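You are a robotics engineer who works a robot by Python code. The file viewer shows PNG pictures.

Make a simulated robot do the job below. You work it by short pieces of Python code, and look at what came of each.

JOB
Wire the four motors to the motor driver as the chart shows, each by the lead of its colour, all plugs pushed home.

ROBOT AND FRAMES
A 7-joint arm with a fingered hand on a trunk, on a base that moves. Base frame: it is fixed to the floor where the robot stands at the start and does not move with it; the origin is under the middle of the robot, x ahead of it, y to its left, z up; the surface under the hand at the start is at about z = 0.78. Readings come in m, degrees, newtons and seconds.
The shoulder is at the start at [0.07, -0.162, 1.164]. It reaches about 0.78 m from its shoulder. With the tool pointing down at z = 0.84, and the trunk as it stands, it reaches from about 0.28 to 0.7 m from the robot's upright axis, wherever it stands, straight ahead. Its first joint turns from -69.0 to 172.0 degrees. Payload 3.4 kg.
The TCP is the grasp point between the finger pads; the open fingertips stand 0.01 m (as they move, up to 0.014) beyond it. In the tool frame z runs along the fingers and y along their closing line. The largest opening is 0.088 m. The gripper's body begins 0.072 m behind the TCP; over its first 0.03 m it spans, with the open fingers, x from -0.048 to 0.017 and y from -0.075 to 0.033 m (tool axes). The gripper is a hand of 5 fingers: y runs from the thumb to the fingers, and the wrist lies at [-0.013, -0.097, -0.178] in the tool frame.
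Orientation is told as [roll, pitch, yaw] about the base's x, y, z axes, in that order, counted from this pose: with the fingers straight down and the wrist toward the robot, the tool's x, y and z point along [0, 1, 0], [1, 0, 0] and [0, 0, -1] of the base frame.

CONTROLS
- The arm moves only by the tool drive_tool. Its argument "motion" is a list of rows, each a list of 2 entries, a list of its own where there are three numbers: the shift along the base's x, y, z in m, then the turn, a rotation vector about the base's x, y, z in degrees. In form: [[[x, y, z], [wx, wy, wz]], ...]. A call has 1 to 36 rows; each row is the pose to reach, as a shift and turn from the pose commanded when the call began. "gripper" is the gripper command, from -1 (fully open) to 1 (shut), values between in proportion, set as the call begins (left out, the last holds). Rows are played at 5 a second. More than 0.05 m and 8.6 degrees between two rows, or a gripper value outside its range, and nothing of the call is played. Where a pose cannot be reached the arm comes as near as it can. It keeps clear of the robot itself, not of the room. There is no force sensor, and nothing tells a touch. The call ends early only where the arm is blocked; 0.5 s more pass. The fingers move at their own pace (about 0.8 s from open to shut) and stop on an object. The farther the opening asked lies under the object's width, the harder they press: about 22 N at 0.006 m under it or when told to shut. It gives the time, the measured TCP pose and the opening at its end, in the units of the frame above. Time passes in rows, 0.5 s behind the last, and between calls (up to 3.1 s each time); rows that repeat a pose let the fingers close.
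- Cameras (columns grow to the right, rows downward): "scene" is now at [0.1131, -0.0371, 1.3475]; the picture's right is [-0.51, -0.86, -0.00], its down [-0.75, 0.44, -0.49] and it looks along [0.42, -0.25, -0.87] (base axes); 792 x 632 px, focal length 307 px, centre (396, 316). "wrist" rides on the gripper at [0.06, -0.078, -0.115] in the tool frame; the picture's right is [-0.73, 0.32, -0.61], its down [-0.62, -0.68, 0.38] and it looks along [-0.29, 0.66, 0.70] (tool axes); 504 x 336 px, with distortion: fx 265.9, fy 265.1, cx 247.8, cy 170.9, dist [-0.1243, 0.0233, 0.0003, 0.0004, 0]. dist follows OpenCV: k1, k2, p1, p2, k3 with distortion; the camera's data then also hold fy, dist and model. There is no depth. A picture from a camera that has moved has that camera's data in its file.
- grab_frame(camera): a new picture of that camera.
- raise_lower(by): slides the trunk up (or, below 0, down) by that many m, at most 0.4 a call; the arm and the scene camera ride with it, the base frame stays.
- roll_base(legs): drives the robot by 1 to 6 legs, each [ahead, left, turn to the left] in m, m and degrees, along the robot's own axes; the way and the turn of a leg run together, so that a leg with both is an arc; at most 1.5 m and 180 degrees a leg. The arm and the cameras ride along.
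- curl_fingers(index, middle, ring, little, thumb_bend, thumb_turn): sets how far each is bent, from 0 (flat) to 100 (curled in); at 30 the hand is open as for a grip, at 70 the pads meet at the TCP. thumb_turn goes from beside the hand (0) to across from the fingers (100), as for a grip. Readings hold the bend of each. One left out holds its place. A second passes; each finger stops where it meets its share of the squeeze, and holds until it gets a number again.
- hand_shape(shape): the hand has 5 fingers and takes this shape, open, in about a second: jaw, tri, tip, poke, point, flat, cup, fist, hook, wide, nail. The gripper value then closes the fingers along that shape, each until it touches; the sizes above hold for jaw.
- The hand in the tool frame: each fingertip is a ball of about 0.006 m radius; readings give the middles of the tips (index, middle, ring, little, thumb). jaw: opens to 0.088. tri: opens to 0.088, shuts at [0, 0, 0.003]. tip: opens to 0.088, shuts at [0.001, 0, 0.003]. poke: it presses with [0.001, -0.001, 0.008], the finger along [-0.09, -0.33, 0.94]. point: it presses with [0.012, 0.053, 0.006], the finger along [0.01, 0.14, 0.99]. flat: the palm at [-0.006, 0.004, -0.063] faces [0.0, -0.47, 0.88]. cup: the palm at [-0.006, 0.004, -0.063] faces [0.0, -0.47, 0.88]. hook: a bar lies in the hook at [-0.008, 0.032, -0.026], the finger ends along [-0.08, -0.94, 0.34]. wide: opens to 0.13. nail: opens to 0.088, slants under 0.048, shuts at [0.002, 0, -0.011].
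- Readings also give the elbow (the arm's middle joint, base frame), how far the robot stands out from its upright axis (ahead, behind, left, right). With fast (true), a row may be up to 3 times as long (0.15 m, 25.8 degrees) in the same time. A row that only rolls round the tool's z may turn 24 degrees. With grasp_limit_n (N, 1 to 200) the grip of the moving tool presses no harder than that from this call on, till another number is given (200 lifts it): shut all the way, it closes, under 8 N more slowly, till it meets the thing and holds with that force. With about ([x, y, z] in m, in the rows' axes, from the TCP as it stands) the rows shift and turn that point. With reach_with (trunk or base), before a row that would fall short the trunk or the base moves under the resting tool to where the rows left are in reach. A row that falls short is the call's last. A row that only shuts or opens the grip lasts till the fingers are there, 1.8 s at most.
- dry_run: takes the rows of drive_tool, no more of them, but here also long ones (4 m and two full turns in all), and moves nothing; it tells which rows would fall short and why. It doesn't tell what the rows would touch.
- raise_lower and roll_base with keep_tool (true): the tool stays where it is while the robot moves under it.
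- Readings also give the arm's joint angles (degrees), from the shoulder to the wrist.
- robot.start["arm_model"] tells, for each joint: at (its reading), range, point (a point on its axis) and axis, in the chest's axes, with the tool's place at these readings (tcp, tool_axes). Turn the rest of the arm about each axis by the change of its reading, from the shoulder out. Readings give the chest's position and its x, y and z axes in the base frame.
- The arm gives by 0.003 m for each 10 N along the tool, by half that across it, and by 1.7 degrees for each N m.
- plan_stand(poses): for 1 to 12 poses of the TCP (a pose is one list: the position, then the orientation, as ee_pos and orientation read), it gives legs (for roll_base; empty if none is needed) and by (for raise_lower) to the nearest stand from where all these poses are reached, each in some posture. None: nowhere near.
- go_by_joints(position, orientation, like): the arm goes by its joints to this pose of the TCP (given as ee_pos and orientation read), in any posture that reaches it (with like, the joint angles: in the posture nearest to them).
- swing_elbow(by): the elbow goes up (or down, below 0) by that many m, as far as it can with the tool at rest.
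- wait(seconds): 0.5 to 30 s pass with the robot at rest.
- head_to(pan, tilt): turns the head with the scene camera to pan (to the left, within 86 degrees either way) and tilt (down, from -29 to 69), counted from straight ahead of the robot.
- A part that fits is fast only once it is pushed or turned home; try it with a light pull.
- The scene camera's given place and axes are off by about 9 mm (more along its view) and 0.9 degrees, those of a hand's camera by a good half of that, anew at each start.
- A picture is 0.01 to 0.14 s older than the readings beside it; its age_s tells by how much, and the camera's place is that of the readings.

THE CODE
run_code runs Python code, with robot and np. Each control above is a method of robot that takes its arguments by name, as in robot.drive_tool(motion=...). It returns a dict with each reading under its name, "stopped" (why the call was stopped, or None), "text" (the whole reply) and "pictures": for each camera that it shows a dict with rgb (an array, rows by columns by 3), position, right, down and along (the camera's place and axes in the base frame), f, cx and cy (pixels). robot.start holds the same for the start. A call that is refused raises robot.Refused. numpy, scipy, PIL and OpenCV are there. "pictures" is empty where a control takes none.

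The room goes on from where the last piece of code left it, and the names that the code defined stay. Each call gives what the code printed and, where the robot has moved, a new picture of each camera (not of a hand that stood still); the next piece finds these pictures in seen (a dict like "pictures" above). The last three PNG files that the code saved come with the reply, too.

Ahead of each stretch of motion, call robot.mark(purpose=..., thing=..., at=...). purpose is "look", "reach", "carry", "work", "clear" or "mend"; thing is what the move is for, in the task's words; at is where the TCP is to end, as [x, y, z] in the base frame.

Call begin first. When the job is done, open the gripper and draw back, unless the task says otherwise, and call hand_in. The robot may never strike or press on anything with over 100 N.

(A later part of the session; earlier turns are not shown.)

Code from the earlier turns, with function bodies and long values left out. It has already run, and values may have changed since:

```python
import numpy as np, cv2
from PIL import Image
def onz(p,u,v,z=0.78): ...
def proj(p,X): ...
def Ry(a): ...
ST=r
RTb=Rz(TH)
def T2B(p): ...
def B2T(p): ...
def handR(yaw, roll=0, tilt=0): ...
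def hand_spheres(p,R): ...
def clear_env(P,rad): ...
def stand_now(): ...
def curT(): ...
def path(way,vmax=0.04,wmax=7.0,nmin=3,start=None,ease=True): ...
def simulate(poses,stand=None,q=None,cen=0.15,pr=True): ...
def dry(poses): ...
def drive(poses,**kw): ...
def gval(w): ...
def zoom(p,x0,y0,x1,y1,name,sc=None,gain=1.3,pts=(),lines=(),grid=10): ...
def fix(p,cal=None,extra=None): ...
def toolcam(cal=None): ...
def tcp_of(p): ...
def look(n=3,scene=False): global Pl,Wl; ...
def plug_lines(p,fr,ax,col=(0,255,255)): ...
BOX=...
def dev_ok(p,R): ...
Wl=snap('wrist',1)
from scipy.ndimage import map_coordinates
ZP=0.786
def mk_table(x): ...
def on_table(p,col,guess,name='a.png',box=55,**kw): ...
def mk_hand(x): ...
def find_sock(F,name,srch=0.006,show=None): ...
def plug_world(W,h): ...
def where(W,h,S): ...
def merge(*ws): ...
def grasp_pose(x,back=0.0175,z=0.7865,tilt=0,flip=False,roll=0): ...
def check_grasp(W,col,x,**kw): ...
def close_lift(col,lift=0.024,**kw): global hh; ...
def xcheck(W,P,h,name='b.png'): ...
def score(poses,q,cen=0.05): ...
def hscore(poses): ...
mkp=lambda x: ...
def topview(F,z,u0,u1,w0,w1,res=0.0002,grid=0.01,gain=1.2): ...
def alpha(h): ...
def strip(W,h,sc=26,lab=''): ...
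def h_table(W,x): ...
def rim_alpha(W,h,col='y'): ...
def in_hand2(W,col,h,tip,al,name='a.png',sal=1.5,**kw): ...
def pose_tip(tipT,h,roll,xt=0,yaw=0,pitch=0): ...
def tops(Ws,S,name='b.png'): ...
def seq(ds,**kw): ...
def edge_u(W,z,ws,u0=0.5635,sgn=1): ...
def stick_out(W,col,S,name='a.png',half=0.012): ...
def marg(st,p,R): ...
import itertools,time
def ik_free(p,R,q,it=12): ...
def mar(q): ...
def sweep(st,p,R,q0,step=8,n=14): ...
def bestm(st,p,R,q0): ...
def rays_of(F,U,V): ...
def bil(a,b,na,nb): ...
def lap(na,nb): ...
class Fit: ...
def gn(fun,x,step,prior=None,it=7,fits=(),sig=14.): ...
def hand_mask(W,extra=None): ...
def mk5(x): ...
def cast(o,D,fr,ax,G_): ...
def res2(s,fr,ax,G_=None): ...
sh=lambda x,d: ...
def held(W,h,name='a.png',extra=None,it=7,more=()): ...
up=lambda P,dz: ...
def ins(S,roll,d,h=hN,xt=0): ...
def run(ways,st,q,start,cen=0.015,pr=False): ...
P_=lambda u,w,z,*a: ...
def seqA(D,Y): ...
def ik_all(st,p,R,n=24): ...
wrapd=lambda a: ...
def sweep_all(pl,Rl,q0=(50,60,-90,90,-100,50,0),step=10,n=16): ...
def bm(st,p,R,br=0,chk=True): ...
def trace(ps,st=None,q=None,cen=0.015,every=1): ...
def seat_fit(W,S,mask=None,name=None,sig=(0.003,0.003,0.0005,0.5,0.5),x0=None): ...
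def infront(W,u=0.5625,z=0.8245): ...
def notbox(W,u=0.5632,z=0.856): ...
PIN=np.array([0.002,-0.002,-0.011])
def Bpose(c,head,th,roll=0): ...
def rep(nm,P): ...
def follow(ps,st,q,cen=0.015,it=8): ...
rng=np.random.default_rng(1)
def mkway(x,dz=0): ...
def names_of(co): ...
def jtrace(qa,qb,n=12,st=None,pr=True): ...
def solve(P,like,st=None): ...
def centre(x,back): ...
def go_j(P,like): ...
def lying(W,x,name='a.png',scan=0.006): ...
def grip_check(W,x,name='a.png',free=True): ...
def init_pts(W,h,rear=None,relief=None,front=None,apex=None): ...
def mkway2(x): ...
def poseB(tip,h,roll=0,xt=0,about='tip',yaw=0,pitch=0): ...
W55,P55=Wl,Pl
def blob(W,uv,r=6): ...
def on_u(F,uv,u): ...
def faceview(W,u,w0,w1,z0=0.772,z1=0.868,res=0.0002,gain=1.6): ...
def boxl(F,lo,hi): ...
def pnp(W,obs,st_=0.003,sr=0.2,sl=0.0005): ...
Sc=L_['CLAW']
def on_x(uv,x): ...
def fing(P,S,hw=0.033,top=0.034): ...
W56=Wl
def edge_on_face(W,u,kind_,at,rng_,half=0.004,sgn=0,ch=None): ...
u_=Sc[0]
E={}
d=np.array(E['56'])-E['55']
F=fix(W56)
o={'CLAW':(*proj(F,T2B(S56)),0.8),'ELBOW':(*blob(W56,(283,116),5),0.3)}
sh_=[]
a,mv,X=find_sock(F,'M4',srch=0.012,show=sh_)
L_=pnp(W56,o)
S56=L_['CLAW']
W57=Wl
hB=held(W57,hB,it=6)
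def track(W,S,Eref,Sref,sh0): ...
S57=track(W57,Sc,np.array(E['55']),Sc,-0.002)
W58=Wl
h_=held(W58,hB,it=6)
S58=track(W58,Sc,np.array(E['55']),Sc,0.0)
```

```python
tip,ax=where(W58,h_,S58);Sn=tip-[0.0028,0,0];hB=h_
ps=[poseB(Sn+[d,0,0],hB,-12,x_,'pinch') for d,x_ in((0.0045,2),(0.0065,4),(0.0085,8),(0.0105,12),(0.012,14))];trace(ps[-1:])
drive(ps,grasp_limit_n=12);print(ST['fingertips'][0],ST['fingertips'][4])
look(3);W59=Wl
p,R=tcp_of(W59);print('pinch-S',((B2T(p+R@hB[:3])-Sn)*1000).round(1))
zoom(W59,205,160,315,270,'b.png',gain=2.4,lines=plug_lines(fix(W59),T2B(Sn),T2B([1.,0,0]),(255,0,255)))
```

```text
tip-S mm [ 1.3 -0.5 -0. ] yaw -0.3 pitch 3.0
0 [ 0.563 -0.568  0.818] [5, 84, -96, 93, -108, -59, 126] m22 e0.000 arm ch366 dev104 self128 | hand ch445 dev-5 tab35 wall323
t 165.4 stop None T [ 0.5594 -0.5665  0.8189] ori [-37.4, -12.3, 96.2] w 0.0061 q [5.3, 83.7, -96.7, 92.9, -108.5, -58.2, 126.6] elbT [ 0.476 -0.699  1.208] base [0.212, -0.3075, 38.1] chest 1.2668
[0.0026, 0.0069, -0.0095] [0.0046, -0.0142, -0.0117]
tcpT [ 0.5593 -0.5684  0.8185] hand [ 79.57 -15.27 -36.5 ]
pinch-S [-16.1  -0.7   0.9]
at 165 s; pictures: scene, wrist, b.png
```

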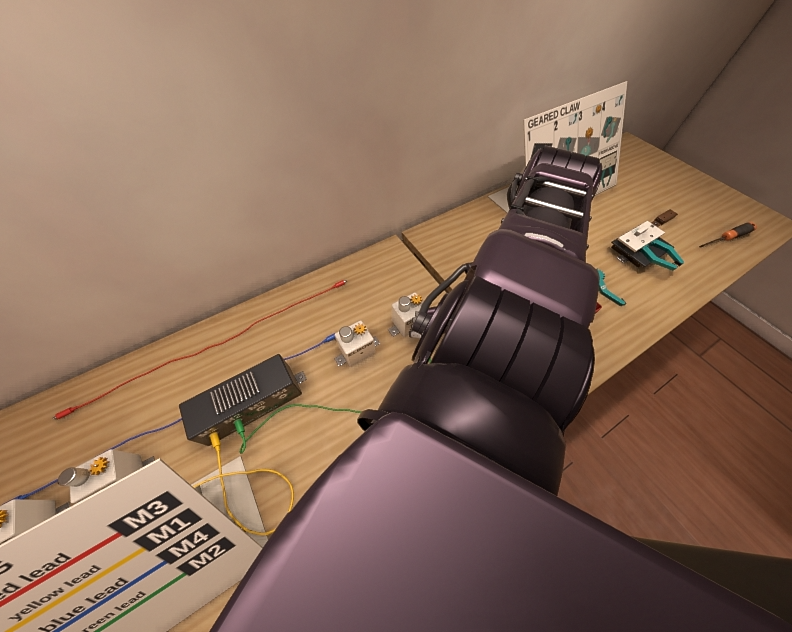

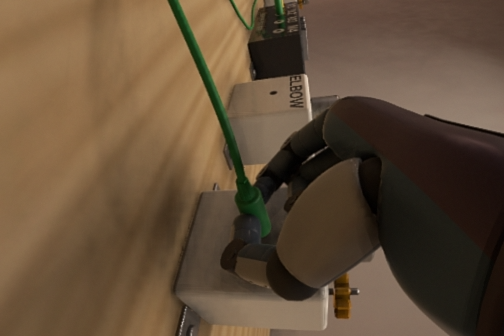

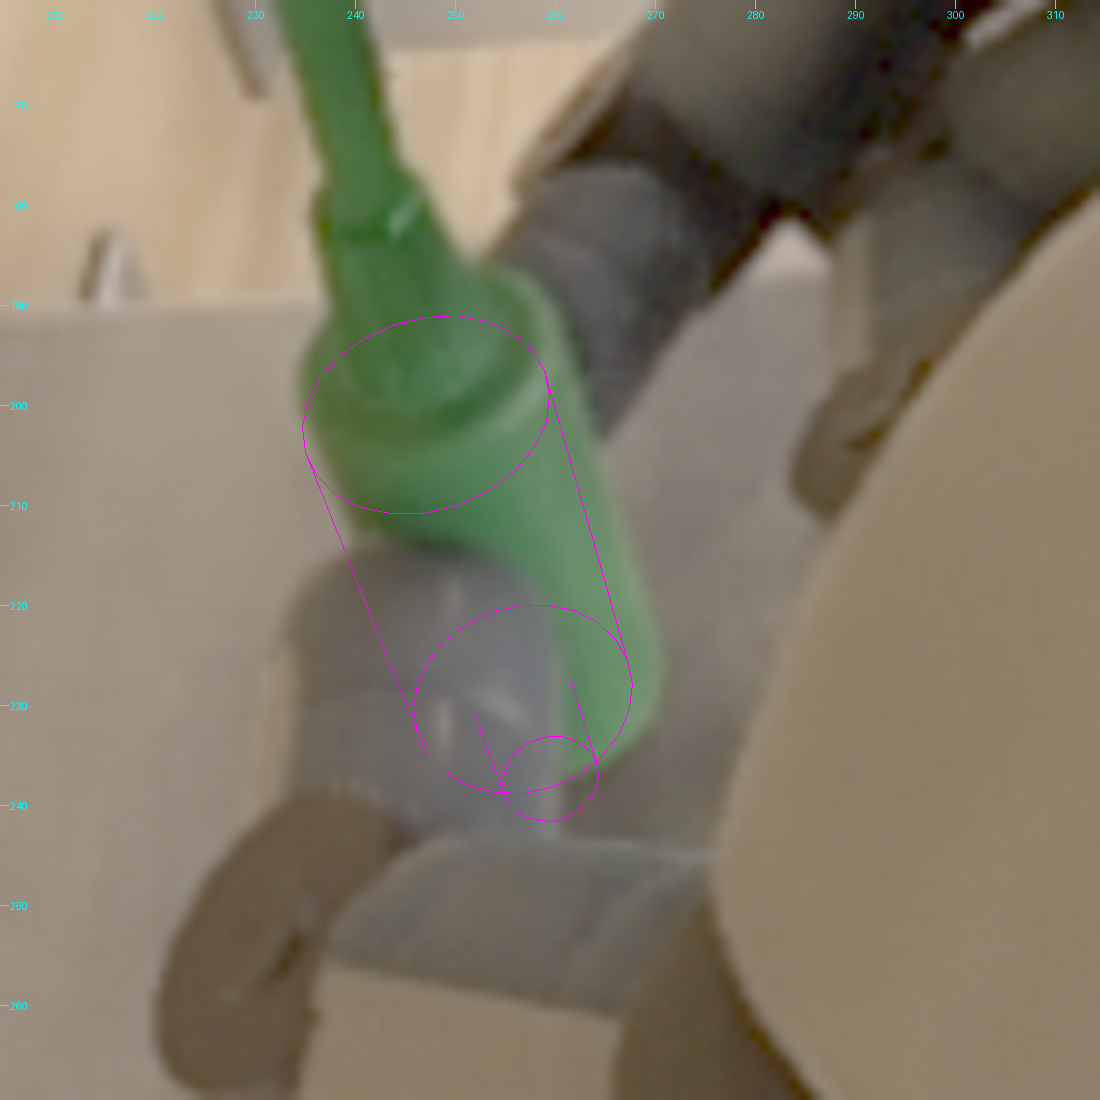

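```python
def gapB(W,h,S):
    F=fix(W);fr,ax=plug_world(W,h);X=on_u(F,proj(F,fr),S[0]);d=B2T(fr-F['position']);sl=-d[1:]/d[0];off=X[1:]-S[1:]
    # a gap g puts the face's middle at -g*u, which shows on the face at +g*(dw/du,dz/du)
    gp=(off@-sl)/(sl@sl);print('gap mm %.1f, across %.1f'%(gp*1000,np.cross(sl/np.linalg.norm(sl),off)*1000),'yaw %.1f pitch %.1f'%(np.degrees(np.arctan2(B2T(ax)[1],B2T(ax)[0])),np.degrees(np.arcsin(ax[2]))));return gp
gapB(W58,hB,S58)
h0=init_pts(W59,hB+[0.001,0,0,0,0,-10],rear=(247.3,195),relief=(241.5,180),front=(259.5,227.5));h59=held(W59,h0,it=7)
S59=track(W59,Sc,np.array(E['55']),Sc,0.0);gapB(W59,h59,S59)
seq([(1.5,0.5,0),(3.0,0.5,0)],grasp_limit_n=16);print(ST['fingertips'][0],ST['fingertips'][4])
look(3);W60=Wl
h60=held(W60,h59,it=7,name='b.png');S60=track(W60,Sc,np.array(E['55']),Sc,0.0);gapB(W60,h60,S60)
Image.fromarray(np.hstack([faceview(W,Sc[0],S[1]-0.045,S[1]+0.045,z0=S[2]-0.05,z1=S[2]+0.04,res=0.00015) for W,S in ((W59,S59),(W60,S60))])).save('c.png')
```

```text
gap mm 7.0, across 0.6 yaw -0.3 pitch 3.0
init [  3.6  -2.5 -11.5  16.7] [180.  -35.1]
held [  3.6  -3.4 -11.9  15.5] [182.1 -34.7] sd [0.2 0.3 0.3 0.4] [0.6 0.4] mid [  3.6  -3.6 -10.6] rms 1.71 tip [-16.2  -4.1   1.7] alpha -51.3
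edges [-1.1  1.1 -0.2]
gap mm 3.2, across 0.0 yaw -3.4 pitch 2.3
t 166.2 stop None T [ 0.5617 -0.5656  0.8187] ori [-37.4, -12.0, 96.1] w 0.0066 q [5.6, 83.9, -96.5, 93.0, -108.5, -57.7, 126.7] elbT [ 0.47  -0.699  1.208] base [0.2121, -0.3076, 38.1] chest 1.2675
[0.003, 0.0069, -0.0095] [0.0046, -0.0142, -0.0117]
tcpT [ 0.5621 -0.5682  0.8179] hand [ 79.65 -14.99 -36.49]
held [  3.7  -3.3 -12.1  15.4] [182.  -36.2] sd [0.2 0.4 0.3 0.4] [0.7 0.4] mid [  3.8  -3.6 -10.6] rms 1.68 tip [-15.6  -4.    2. ] alpha -52.0
edges [-1.7 -0.  -1.1]
gap mm 2.3, across -0.4 yaw -3.1 pitch 0.9
at 166 s; pictures: scene, wrist, a.png, b.png, c.png
```

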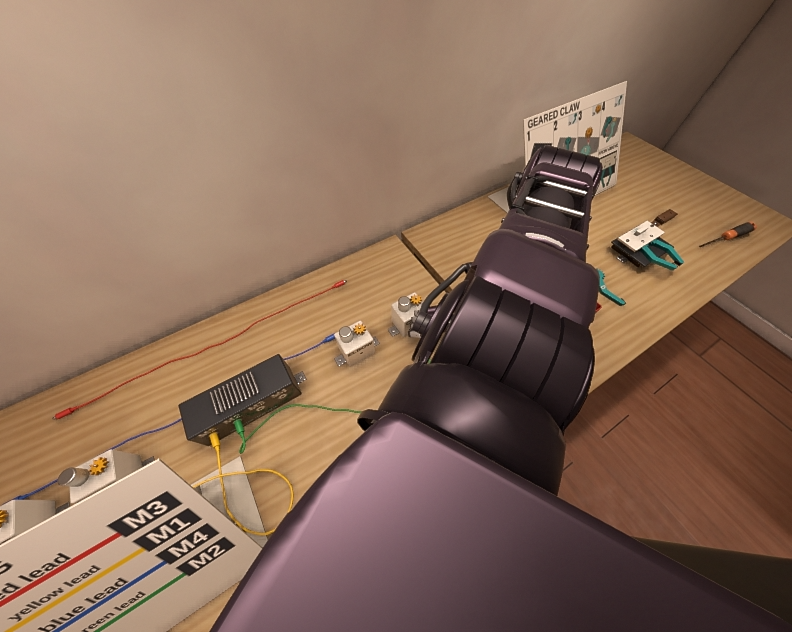

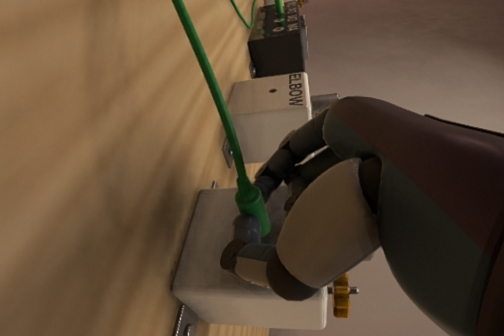

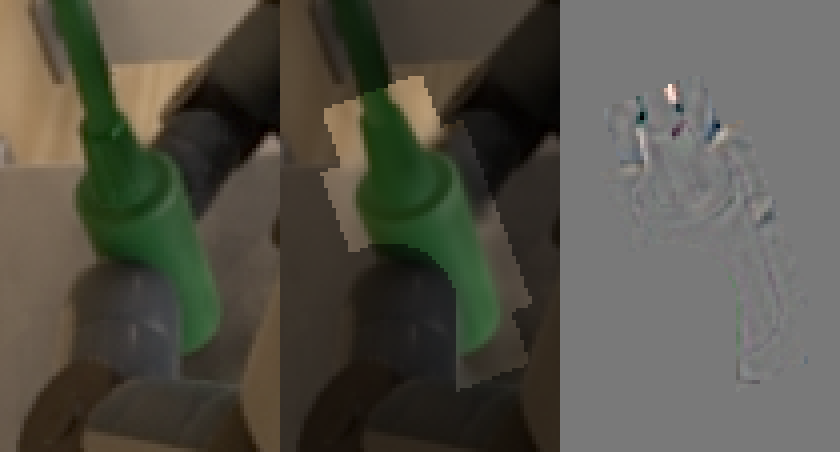

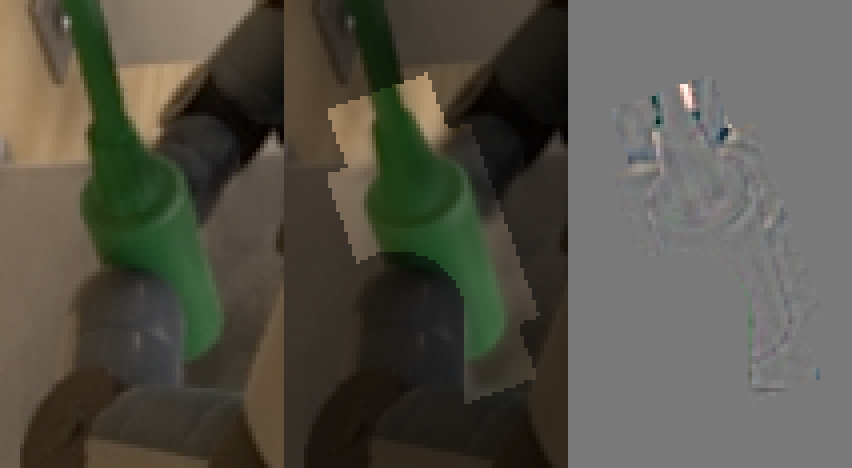

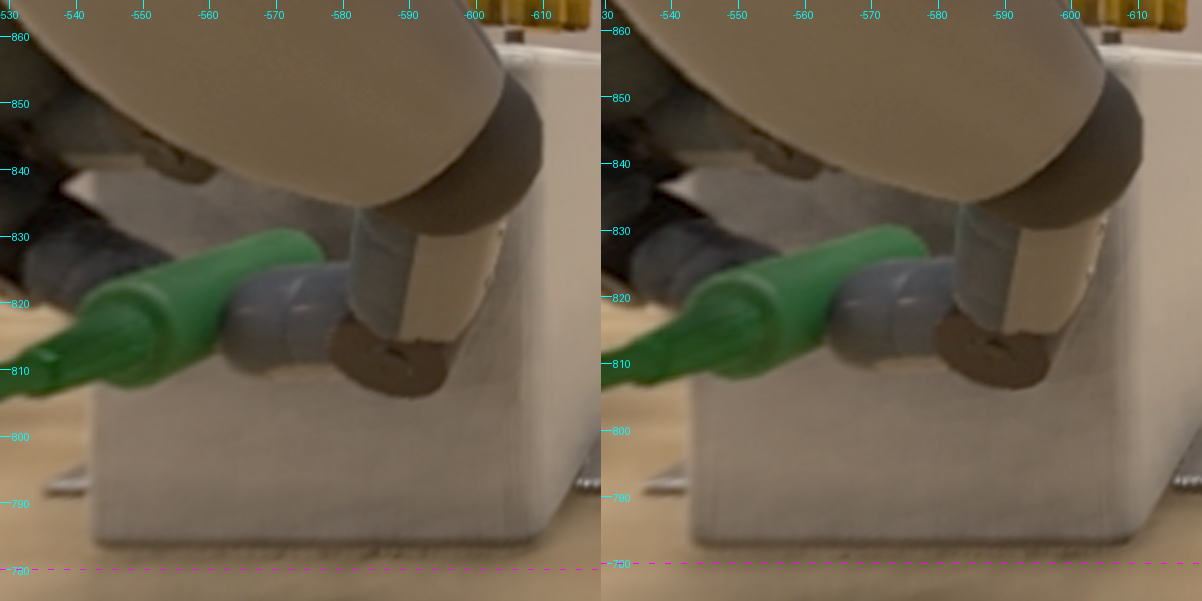

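```python
seq([(1.5,-0.7,0.2),(3.2,-0.9,0.2)]);print(ST['fingertips'][0],ST['fingertips'][4])
look(3);W61=Wl
h61=held(W61,h60,it=7,name=None);S61=track(W61,Sc,np.array(E['55']),Sc,-0.001);gapB(W61,h61,S61)
Image.fromarray(np.hstack([faceview(W,Sc[0],S[1]-0.045,S[1]+0.045,z0=S[2]-0.05,z1=S[2]+0.04,res=0.00015) for W,S in ((W60,S60),(W61,S61))])).save('c.png')
def flow(Wa,Wb,box):
    x0,y0,x1,y1=box;a=Wa['rgb'].astype(np.float32).mean(2);b=Wb['rgb'].astype(np.float32).mean(2);M=np.array([[1,0,x0],[0,1,y0]],np.float32)
    _,M=cv2.findTransformECC(a[y0:y1,x0:x1],b,M,cv2.MOTION_TRANSLATION,(3,80,1e-5),None,3);return (M[:,2]-[x0,y0]).round(2)
for A_,B_ in((W59,W60),(W60,W61)):print('left corner',flow(A_,B_,(188,176,226,205)),'right corner',flow(A_,B_,(162,275,200,310)),'plug',flow(A_,B_,(230,176,262,210)))
```

```text
t 167.1 stop None T [ 0.562  -0.5667  0.8184] ori [-37.7, -12.1, 96.4] w 0.0064 q [5.7, 83.8, -96.4, 92.6, -108.8, -57.8, 126.8] elbT [ 0.472 -0.699  1.205] base [0.212, -0.3075, 38.1] chest 1.2667
[0.003, 0.0069, -0.0095] [0.0046, -0.0142, -0.0117]
tcpT [ 0.5627 -0.5674  0.8188] hand [ 79.82 -15.19 -36.9 ]
held [  3.7  -3.1 -12.4  15.9] [183.2 -37.9] sd [0.2 0.4 0.3 0.4] [0.8 0.4] mid [  3.8  -3.6 -10.6] rms 1.85 tip [-15.5  -4.1   2.6] alpha -52.1
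edges [-0.7  0.4 -0.8]
gap mm 1.5, across -0.8 yaw -3.4 pitch -0.6
left corner [-1.44 -2.29] right corner [-2.85 -1.69] plug [ 0.08 -1.7 ]
left corner [-1.66 -0.36] right corner [-2.24 -0.51] plug [ 2.27 -0.51]
at 167 s; pictures: scene, wrist, c.png
```

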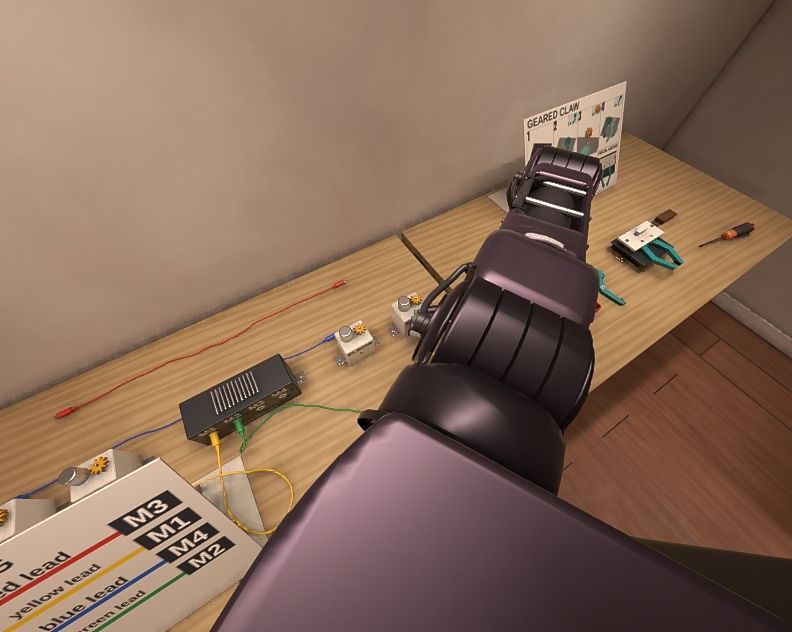

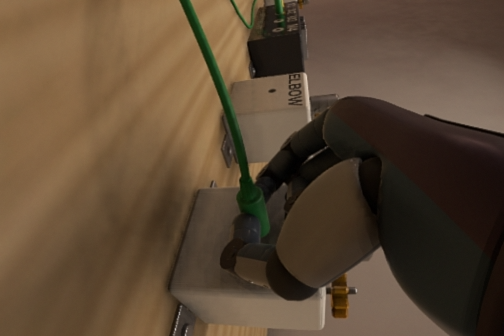

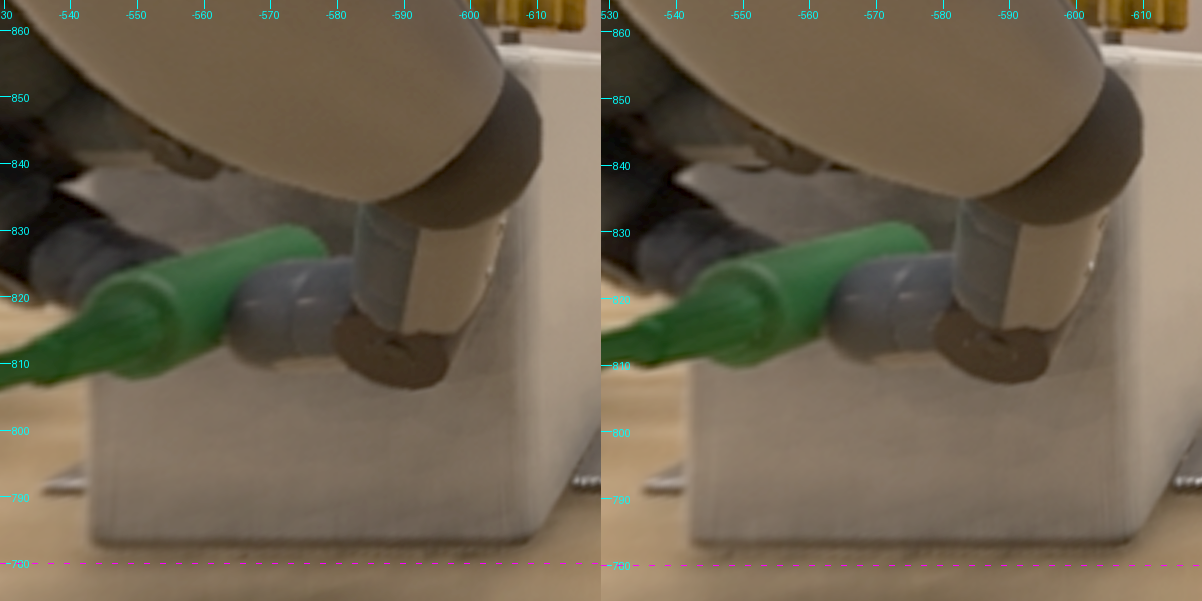

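```python
p0,R0=curT();pin=h61[:3]
ps=[(p0+R0@pin-R0@Ry(-a)@pin+[0,0,-0.0005*a/9],R0@Ry(-a)) for a in (4,9)];trace(ps[-1:])
drive(ps);print(ST['fingertips'])
look(3);W62=Wl
h62=held(W62,h61+[0,0,0,0,-1,-8],it=9);S62=track(W62,Sc,np.array(E['55']),Sc,-0.001);gapB(W62,h62,S62)
Image.fromarray(np.hstack([faceview(W,Sc[0],S[1]-0.045,S[1]+0.045,z0=S[2]-0.05,z1=S[2]+0.04,res=0.00015) for W,S in ((W61,S61),(W62,S62))])).save('c.png')
```

```text
0 [ 0.564 -0.568  0.82 ] [2, 81, -96, 91, -103, -67, 116] m14 e0.000 arm ch367 dev110 self126 | hand ch444 dev1 tab35 wall331
t 167.9 stop None T [ 0.5665 -0.5655  0.8191] ori [-45.9, -12.3, 96.1] w 0.0067 q [3.0, 80.9, -96.3, 91.6, -103.4, -65.5, 117.2] elbT [ 0.47  -0.697  1.19 ] base [0.2121, -0.3075, 38.1] chest 1.2677
[[0.0031, 0.0066, -0.0096], [-0.0064, -0.0027, -0.0493], [-0.0211, -0.0037, -0.0554], [-0.0308, -0.0039, -0.0595], [0.0056, -0.0123, -0.0129]]
tcpT [ 0.5666 -0.568   0.8203] hand [ 76.31 -17.33 -44.65]
held [  4.3  -3.3 -13.8  16.2] [179.  -45.9] sd [0.2 0.4 0.3 0.6] [1.  0.4] mid [  4.4  -2.8 -11.2] rms 2.10 tip [-12.9  -3.    4. ] alpha -57.9
edges [-1.2  1.9 -0.3]
gap mm -0.3, across -0.8 yaw -0.7 pitch 0.2
at 168 s; pictures: scene, wrist, a.png, c.png
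```

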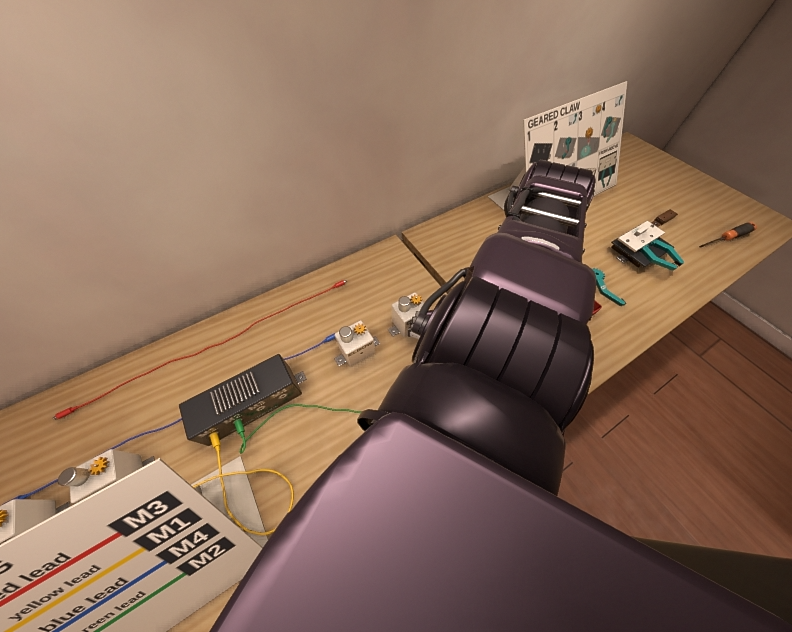

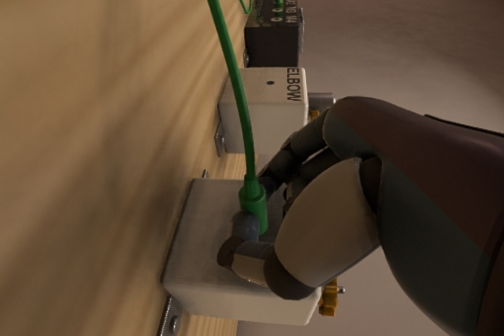

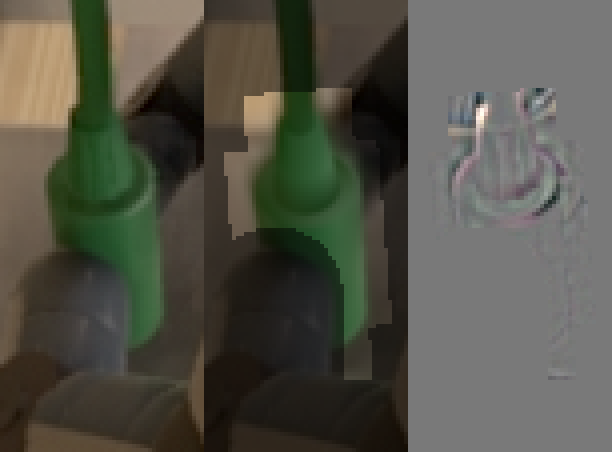

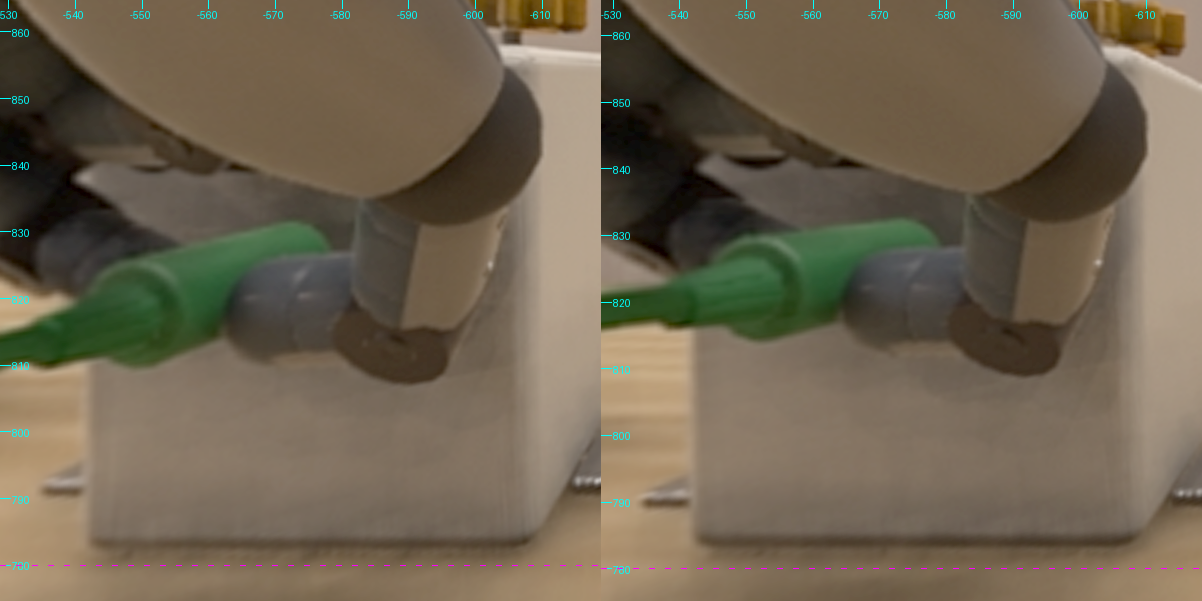

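```python
BOX['pCL']=([0.526,-0.58,0.818],[0.564,-0.568,0.831]);BOX['elb']=([0.564,-0.457,0.78],[0.621,-0.390,0.859])
st=stand_now();print(st,B2T(onz(fix(P55),528,228,0.78)),B2T(onz(fix(P55),490,197,0.78)))
def Apose(c,head,tilt=0,roll=0):
    R=handR(head-90,roll,tilt);return np.array(c,float)-R@np.array([0.002,-0.001,-0.0112]),R
for tilt in (5,10,15):
    for roll in (0,4,7):
        P=Apose([0.659,-0.3825,0.7865],-90,tilt,roll);qq=[q for q in ik_all(st,*P) if q[5]>0];qq.sort(key=lambda q:-mar(q))
        print(tilt,roll,dev_ok(*P)['dev'],[(round(mar(q)),q.round(0).astype(int).tolist()) for q in qq[:2]])
```

```text
(np.float64(0.1723077427316184), np.float64(-0.3340749344005539), 30.700000000000003, np.float64(1.2677)) [ 0.6891 -1.0797  0.78  ] [ 0.8662 -1.0761  0.78  ]
5 0 -0.001 [(9, [68, 31, -136, 45, -38, 72, 26]), (6, [66, 33, -127, 45, -46, 75, 29])]
5 4 -0.002 [(12, [70, 34, -135, 53, -43, 66, 32]), (12, [67, 36, -126, 53, -52, 69, 34])]
5 7 -0.002 [(16, [68, 38, -125, 58, -56, 65, 38]), (13, [72, 36, -134, 58, -48, 62, 36])]
10 0 0.001 [(6, [68, 28, -137, 42, -39, 75, 30]), (4, [65, 30, -128, 42, -48, 77, 33])]
10 4 0.0 [(11, [70, 32, -136, 50, -45, 69, 36]), (10, [67, 34, -127, 50, -53, 71, 38])]
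10 7 -0.0 [(13, [68, 36, -126, 56, -57, 68, 43]), (12, [71, 34, -135, 56, -49, 64, 40])]
15 0 0.003 [(3, [67, 25, -139, 37, -40, 78, 33]), (1, [64, 27, -129, 37, -49, 80, 35])]
15 4 0.002 [(9, [69, 29, -137, 47, -46, 72, 39]), (7, [67, 31, -128, 47, -54, 74, 42])]
15 7 0.002 [(11, [71, 31, -136, 53, -50, 67, 44]), (10, [68, 33, -127, 53, -58, 71, 46])]
at 168 s; pictures: none, as the robot has not moved
```

```python
p0,R0=curT();c0=p0+R0@PIN
start=(p0+[-0.004,0,0],R0)
way=[(p0+[-0.02,0,0.012],R0),Bpose(c0+[-0.04,0.01,0.07],15,30,0),Bpose(c0+[-0.035,0.03,0.115],30,20,5)]
ps=path(way,vmax=0.04,wmax=8,start=start);qa=trace(ps,every=2)
BRg=Apose([0.659,-0.382,0.7865],-90,10,4);qg=solve(BRg,[67,34,-127,50,-53,71,38])
for dz,rl in ((0.06,14),(0.10,18)):
    pre=Apose([0.661,-0.376,0.7865+dz],-90,10,rl);qb=follow(path([pre],start=BRg),st,qg)[0];print(qb.round(0));jtrace(qa,qb,n=10)
```

```text
0 [ 0.548 -0.568  0.83 ] [0, 82, -96, 95, -103, -68, 114] m13 e0.000 arm ch367 dev127 self127 | hand ch438 dev12 tab46 wall345
2 [ 0.531 -0.565  0.859] [1, 93, -95, 106, -109, -55, 115] m26 e0.000 arm ch367 dev144 self130 | hand ch428 dev32 tab79 wall358
4 [ 0.524 -0.558  0.884] [1, 102, -88, 114, -119, -38, 123] m30 e0.000 arm ch367 dev151 self129 | hand ch418 dev47 tab103 wall359
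6 [ 0.524 -0.547  0.913] [-8, 110, -73, 120, -135, -28, 139] m24 e0.000 arm ch367 dev166 self126 | hand ch400 dev59 tab133 wall354
8 [ 0.526 -0.537  0.931] [-21, 117, -60, 122, -138, -27, 145] m22 e0.000 arm ch367 dev179 self121 | hand ch387 dev68 tab150 wall335
[  79.   45. -125.   78.  -70.   65.   60.]
0.00 [ 0.526 -0.537  0.931] z [ 0.3  0.1 -0.9] arm ch367 dev179 self121 tab280| hand ch387 dev68 tab150 wall335
0.10 [ 0.552 -0.565  0.899] z [ 0.4 -0.  -0.9] arm ch367 dev157 self126 tab255| hand ch413 dev33 tab115 wall329
0.20 [ 0.564 -0.582  0.864] z [ 0.5 -0.1 -0.9] arm ch367 dev128 self129 tab225| hand ch431 dev8 tab77 wall318
0.30 [ 0.569 -0.583  0.828] z [ 0.5 -0.2 -0.9] arm ch367 dev94 self130 tab193| hand ch435 dev-13 tab40 wall312
0.40 [ 0.57  -0.57   0.795] z [ 0.4 -0.2 -0.9] arm ch367 dev60 self129 tab164| hand ch426 dev-20 tab6 wall309
0.50 [ 0.573 -0.544  0.769] z [ 0.4 -0.2 -0.9] arm ch367 dev33 self126 tab141| hand ch407 dev-26 tab-19 wall293
0.60 [ 0.579 -0.51   0.755] z [ 0.3 -0.2 -0.9] arm ch367 dev21 self122 tab127| hand ch382 dev-14 tab-24 wall268
0.70 [ 0.591 -0.474  0.753] z [ 0.3 -0.2 -0.9] arm ch354 dev19 self115 tab124| hand ch356 dev-37 tab-24 wall239
0.80 [ 0.61  -0.438  0.766] z [ 0.3 -0.2 -0.9] arm ch322 dev36 self107 tab135| hand ch331 dev-28 tab-18 wall208
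0.90 [ 0.634 -0.405  0.793] z [ 0.2 -0.2 -1. ] arm ch295 dev74 self98 tab159| hand ch305 dev-20 tab10 wall176
1.00 [ 0.663 -0.376  0.835] z [ 0.2 -0.2 -1. ] arm ch277 dev131 self90 tab197| hand ch287 dev6 tab53 wall145
[  85.   50. -125.   89.  -76.   67.   68.]
0.00 [ 0.526 -0.537  0.931] z [ 0.3  0.1 -0.9] arm ch367 dev179 self121 tab280| hand ch387 dev68 tab150 wall335
0.10 [ 0.551 -0.559  0.904] z [ 0.4 -0.  -0.9] arm ch367 dev160 self126 tab259| hand ch407 dev36 tab119 wall330
0.20 [ 0.564 -0.57   0.873] z [ 0.5 -0.1 -0.9] arm ch367 dev133 self129 tab232| hand ch419 dev10 tab87 wall318
0.30 [ 0.571 -0.566  0.842] z [ 0.5 -0.2 -0.9] arm ch367 dev104 self130 tab205| hand ch419 dev-2 tab54 wall311
0.40 [ 0.575 -0.549  0.814] z [ 0.4 -0.2 -0.9] arm ch367 dev76 self130 tab181| hand ch406 dev-24 tab26 wall306
0.50 [ 0.579 -0.521  0.794] z [ 0.4 -0.2 -0.9] arm ch367 dev55 self127 tab163| hand ch385 dev-11 tab6 wall292
0.60 [ 0.587 -0.487  0.784] z [ 0.4 -0.2 -0.9] arm ch367 dev52 self124 tab155| hand ch360 dev-24 tab-3 wall267
0.70 [ 0.599 -0.453  0.787] z [ 0.3 -0.2 -0.9] arm ch336 dev49 self118 tab158| hand ch334 dev-35 tab0 wall240
0.80 [ 0.616 -0.422  0.803] z [ 0.3 -0.2 -0.9] arm ch306 dev69 self112 tab173| hand ch310 dev-33 tab17 wall212
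0.90 [ 0.638 -0.396  0.832] z [ 0.3 -0.2 -0.9] arm ch282 dev106 self104 tab200| hand ch291 dev-11 tab47 wall184
1.00 [ 0.664 -0.376  0.875] z [ 0.3 -0.2 -0.9] arm ch268 dev160 self97 tab240| hand ch274 dev11 tab91 wall158
at 168 s; pictures: none, as the robot has not moved
```

```python
pre=Apose([0.662,-0.372,0.7865+0.055],-90,10,10)
def mk3(x):
    return [(p0+[-0.022,0,0.014],R0),(np.array([x[0],x[1],x[2]]),handR(x[3],x[4],x[5])),(np.array([x[6],x[7],x[8]]),handR(x[9],x[10],x[11])),(np.array([0.655,-0.355,0.89]),handR(-180,x[12],8)),pre,BRg]
lo=np.array([0.47,-0.58,0.87,95,-10,-40, 0.54,-0.45,0.91,130,0,-25,12]);hi=np.array([0.54,-0.48,0.93,135,30,-10, 0.64,-0.34,0.96,175,45,15,30])
qn=np.array(ST['joint angles']);res=[];t0=time.time()
def ev(x_,cen):
    ps=path(mk3(x_),vmax=0.045,wmax=9,start=start,ease=False);q,m,e,qs=follow(ps,st,qn,cen)
    hd=min(clear_env(*hand_spheres(*P))['dev'] for P in ps[3:-3]);jump=np.abs(np.diff(qs,axis=0)).max() if len(qs)>1 else 99
    return m-(50-len(qs))*(e>0.003)-0.5*max(0,jump-18)-0.1*len(ps)-500*max(0,0.015-hd),q
while time.time()-t0<75:
    if len(res)<100:x_=rng.uniform(lo,hi)
    else:
        res.sort(key=lambda r:-r[0]);b=res[rng.integers(5)];x_=np.clip(b[1]+rng.normal(size=13)*(hi-lo)*0.13,lo,hi)
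    s_,q=ev(x_,0.01);res.append((s_,x_,q))
res.sort(key=lambda r:-r[0]);print(len(res))
for r in res[:4]:print(round(r[0],1),r[1].round(2).tolist(),r[2].round(0),[round(ev(r[1],c)[0],1) for c in (0,0.03)])
xb=res[0][1];ps=path(mk3(xb),vmax=0.045,wmax=9,start=start);trace(ps,cen=0.01);dry([start]+ps);
```

```text
1083
-1.6 [0.51, -0.48, 0.87, 104.53, -0.87, -19.05, 0.59, -0.36, 0.96, 151.0, 21.76, -16.21, 22.04] [ 57.  37. -99.  50. -75.  81.  43.] [np.float64(-38.6), np.float64(-1.1)]
-1.6 [0.5, -0.52, 0.9, 110.77, 7.27, -23.32, 0.57, -0.36, 0.94, 161.38, 20.34, -7.42, 21.14] [ 57.  37. -99.  50. -75.  81.  43.] [np.float64(-38.6), np.float64(-0.9)]
-1.6 [0.51, -0.49, 0.87, 103.5, -0.37, -20.3, 0.59, -0.36, 0.96, 149.09, 18.08, -12.76, 25.25] [ 57.  37. -99.  50. -75.  81.  43.] [np.float64(-39.6), np.float64(-1.1)]
-1.6 [0.51, -0.51, 0.89, 110.16, 7.45, -18.11, 0.6, -0.36, 0.95, 152.92, 24.27, -15.32, 23.49] [ 57.  37. -99.  50. -75.  81.  43.] [np.float64(-38.6), np.float64(-1.2)]
0 [ 0.545 -0.568  0.834] [0, 83, -97, 96, -103, -68, 114] m13 e0.000 arm ch367 dev131 self127 | hand ch437 dev13 tab49 wall349
1 [ 0.529 -0.559  0.848] [2, 89, -96, 104, -106, -58, 114] m23 e0.000 arm ch367 dev141 self129 | hand ch422 dev19 tab66 wall359
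2 [ 0.517 -0.535  0.857] [4, 94, -94, 112, -107, -45, 114] m32 e0.000 arm ch367 dev137 self130 | hand ch396 dev31 tab78 wall366
3 [ 0.509 -0.506  0.865] [6, 96, -89, 120, -107, -29, 115] m24 e0.000 arm ch367 dev133 self130 | hand ch366 dev50 tab86 wall369
4 [ 0.506 -0.48   0.875] [8, 98, -81, 124, -111, -13, 124] m20 e0.000 arm ch367 dev134 self130 | hand ch339 dev59 tab96 wall366
5 [ 0.51  -0.457  0.889] [32, 98, -96, 129, -111, 2, 120] m15 e0.000 arm ch367 dev145 self130 | hand ch312 dev65 tab109 wall362
6 [ 0.52  -0.431  0.906] [37, 96, -91, 133, -112, 16, 120] m11 e0.000 arm ch361 dev162 self130 | hand ch282 dev55 tab124 wall345
7 [ 0.535 -0.406  0.924] [41, 92, -84, 135, -108, 29, 116] m9 e0.000 arm ch331 dev178 self130 | hand ch254 dev57 tab141 wall325
8 [ 0.553 -0.383  0.94 ] [45, 87, -79, 134, -104, 42, 111] m10 e0.000 arm ch307 dev193 self129 | hand ch231 dev66 tab155 wall304
9 [ 0.571 -0.367  0.952] [49, 82, -76, 132, -100, 53, 106] m12 e0.000 arm ch291 dev207 self127 | hand ch217 dev70 tab165 wall285
10 [ 0.589 -0.36   0.955] [52, 77, -74, 128, -98, 61, 99] m16 e0.000 arm ch281 dev214 self124 | hand ch214 dev68 tab168 wall266
11 [ 0.61  -0.358  0.946] [56, 71, -75, 120, -95, 71, 92] m10 e0.000 arm ch270 dev208 self119 | hand ch218 dev58 tab159 wall237
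12 [ 0.633 -0.356  0.926] [58, 64, -78, 110, -95, 78, 85] m3 e0.000 arm ch260 dev195 self112 | hand ch229 dev41 tab139 wall207
13 [ 0.651 -0.355  0.9  ] [63, 57, -87, 100, -95, 81, 78] m0 e0.000 arm ch249 dev178 self104 | hand ch244 dev29 tab113 wall185
14 [ 0.66  -0.361  0.866] [64, 51, -93, 86, -89, 81, 69] m0 e0.000 arm ch260 dev156 self97 | hand ch265 dev20 tab83 wall157
15 [ 0.663 -0.374  0.822] [61, 45, -97, 69, -81, 81, 56] m0 e0.000 arm ch290 dev126 self88 | hand ch295 dev9 tab42 wall129
16 [ 0.661 -0.38   0.79 ] [58, 40, -98, 57, -77, 81, 48] m0 e0.000 arm ch299 dev103 self80 | hand ch311 dev3 tab11 wall119
17 [ 0.659 -0.382  0.775] [57, 37, -99, 50, -75, 81, 43] m0 e0.000 arm ch296 dev93 self75 | hand ch317 dev1 tab-3 wall117
dry: every row is in reach
at 168 s; pictures: scene, wrist
```

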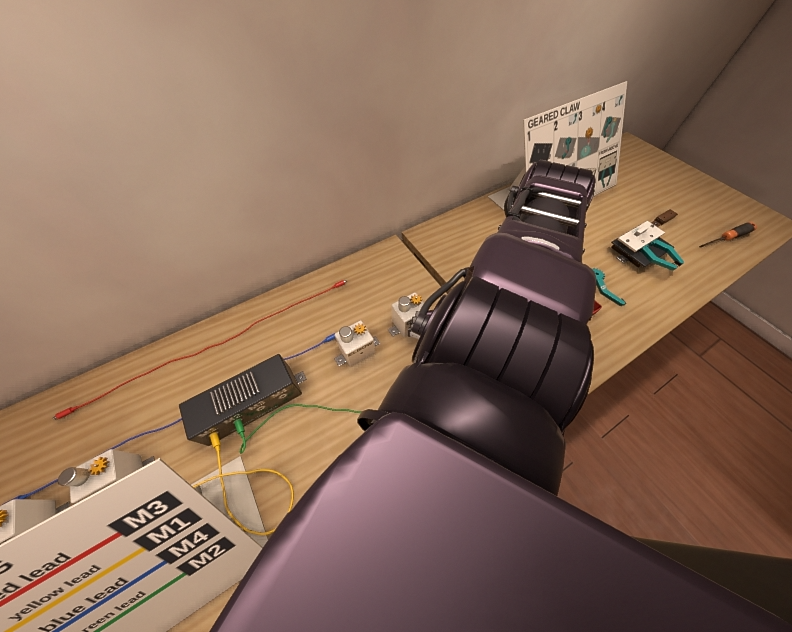

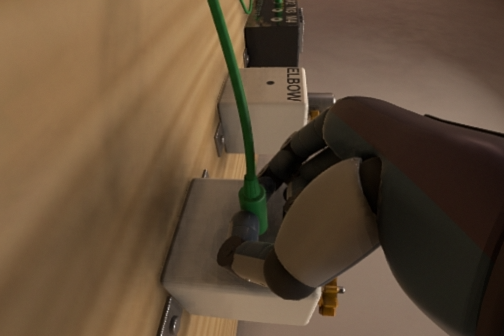

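```python
pre=Apose([0.662,-0.372,0.7865+0.052],-90,8,13)
way=mk3(xb)[:3]+[(np.array([0.652,-0.352,0.89]),handR(-178,27,2)),pre]
ps=[(p0+[-0.003,0,0],R0),start]+path(way,vmax=0.042,wmax=8,start=start)
q,e,m,w=simulate(ps[4:],cen=0.01);t=dry(ps+path([BRg],start=pre,vmax=0.025));assert 'every row' in t
robot.mark(purpose='reach',thing='blue lead, right plug',at=T2B(BRg[0]).tolist())
drive(ps,gripper=gval(0.026),grasp_limit_n=5)
look(3,True);W63,P63=Wl,Pl
zoom(W63,100,110,330,320,'b.png',gain=1.8,lines=plug_lines(fix(W63),*mk_table([0.659,-0.401,-90])))
zoom(P63,380,280,470,360,'a.png',gain=1.4)
```

```text
sim n 17 err 0.0000 marg 0 {'a_chart': 0.241, 'a_table': 0.166, 'a_wall': 0.131, 'a_dev': 0.126, 'a_self': 0.092, 'h_chart': 0.214, 'h_table': 0.045, 'h_wall': 0.141, 'h_dev': 0.01} q [ 57.  48. -89.  76. -88.  81.  59.]
dry: every row is in reach
t 173.2 stop None T [ 0.6695 -0.3727  0.8249] ori [7.1, 13.1, -172.7] w 0.027 q [66.9, 47.4, -105.7, 75.1, -79.1, 72.4, 57.4] elbT [ 0.598 -0.512  1.174] base [0.2121, -0.3075, 38.1] chest 1.2702
tcpT [ 0.6691 -0.3729  0.8259] hand [-181.8    13.18    6.84]
at 173 s; pictures: scene, wrist, b.png, a.png
```

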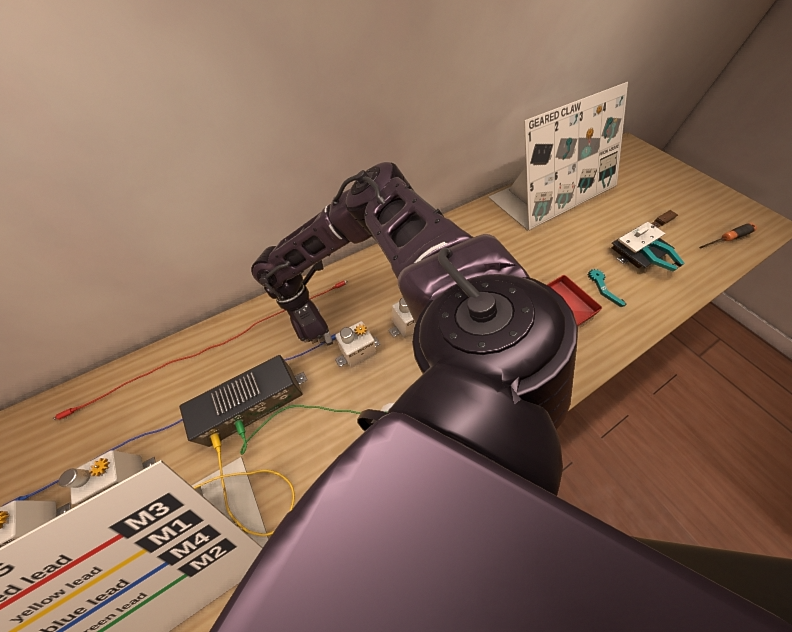

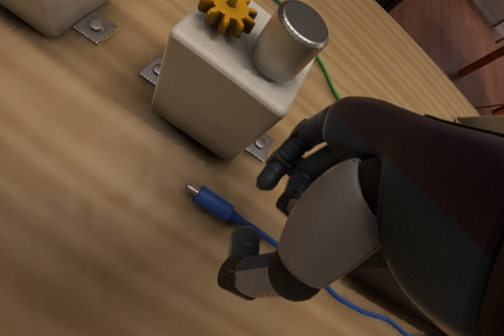

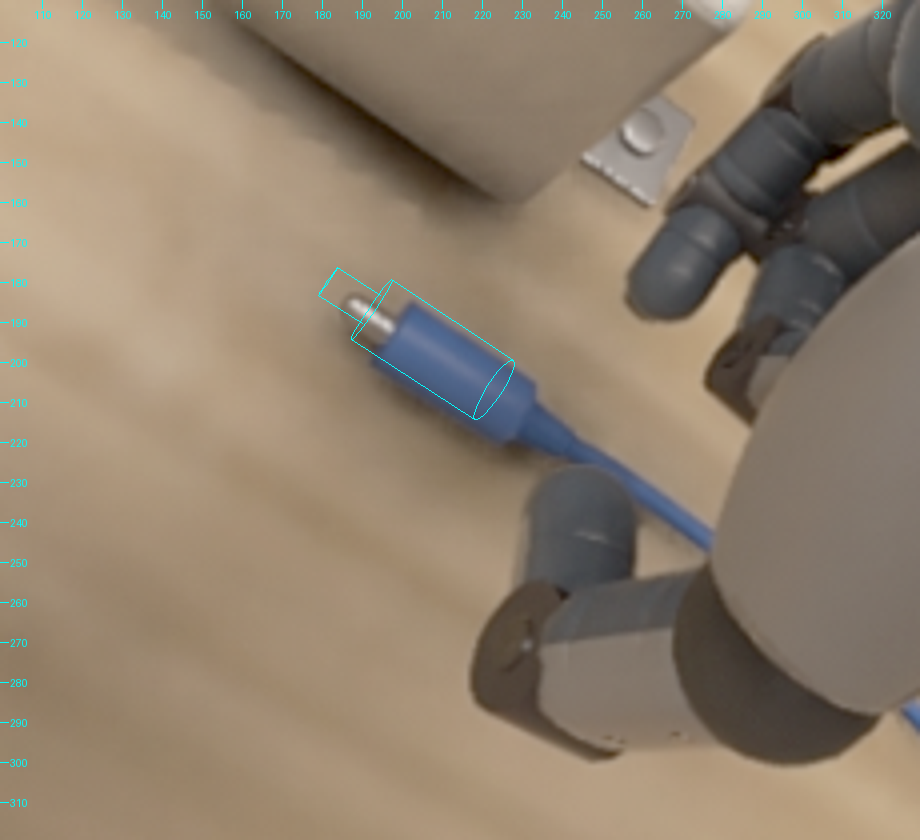

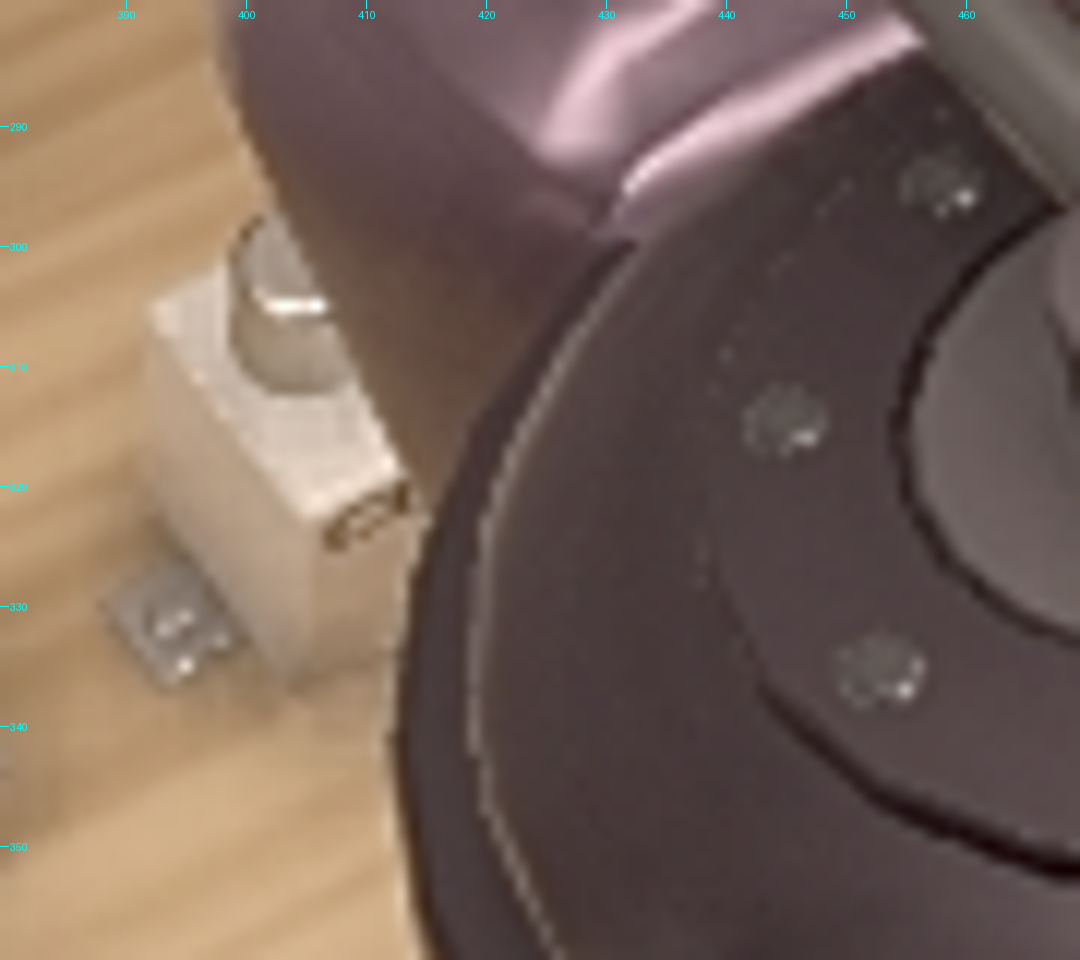

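```python
F=fix(W63);X=B2T(onz(F,197.5,193,ZP));xbR=on_table(W63,'b',[X[0],X[1],-90],name='b.png');xbR=lying(W63,xbR)
print('corner',B2T(onz(F,228.5,160,0.782)),B2T(onz(F,152,108,0.782)),'top corner',B2T(onz(F,283,117,0.857)))
BRg=Apose(centre(xbR,0.0185),xbR[2],9,4);print(dev_ok(*BRg))
ps=path([BRg],vmax=0.022,wmax=5);trace(ps,cen=0.03);dry(ps);
```

```text
edge bias 0.27 plug [  0.6604  -0.3957 -89.9446] rms 0.07 30
lying [  0.6605  -0.3964 -89.6466] rms 1.13
corner [ 0.6248 -0.389   0.782 ] [ 0.6259 -0.4547  0.782 ] top corner [ 0.6268 -0.3883  0.857 ]
{'chart': 0.316, 'table': -0.003, 'wall': 0.115, 'dev': 0.004}
0 [ 0.668 -0.374  0.819] [66, 47, -106, 73, -77, 72, 55] m9 e0.000 arm ch292 dev125 self90 | hand ch299 dev9 tab37 wall133
1 [ 0.665 -0.375  0.805] [64, 44, -107, 67, -74, 73, 51] m8 e0.000 arm ch297 dev118 self86 | hand ch304 dev7 tab24 wall127
2 [ 0.663 -0.376  0.791] [63, 41, -108, 60, -71, 75, 47] m6 e0.000 arm ch299 dev108 self81 | hand ch310 dev6 tab11 wall122
3 [ 0.661 -0.377  0.78 ] [61, 38, -108, 54, -69, 76, 44] m5 e0.000 arm ch298 dev101 self77 | hand ch314 dev5 tab2 wall117
4 [ 0.66  -0.378  0.775] [60, 37, -109, 51, -68, 77, 42] m4 e0.000 arm ch296 dev97 self74 | hand ch316 dev4 tab-3 wall115
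dry: every row is in reach
at 173 s; pictures: scene, wrist, b.png, a.png
```

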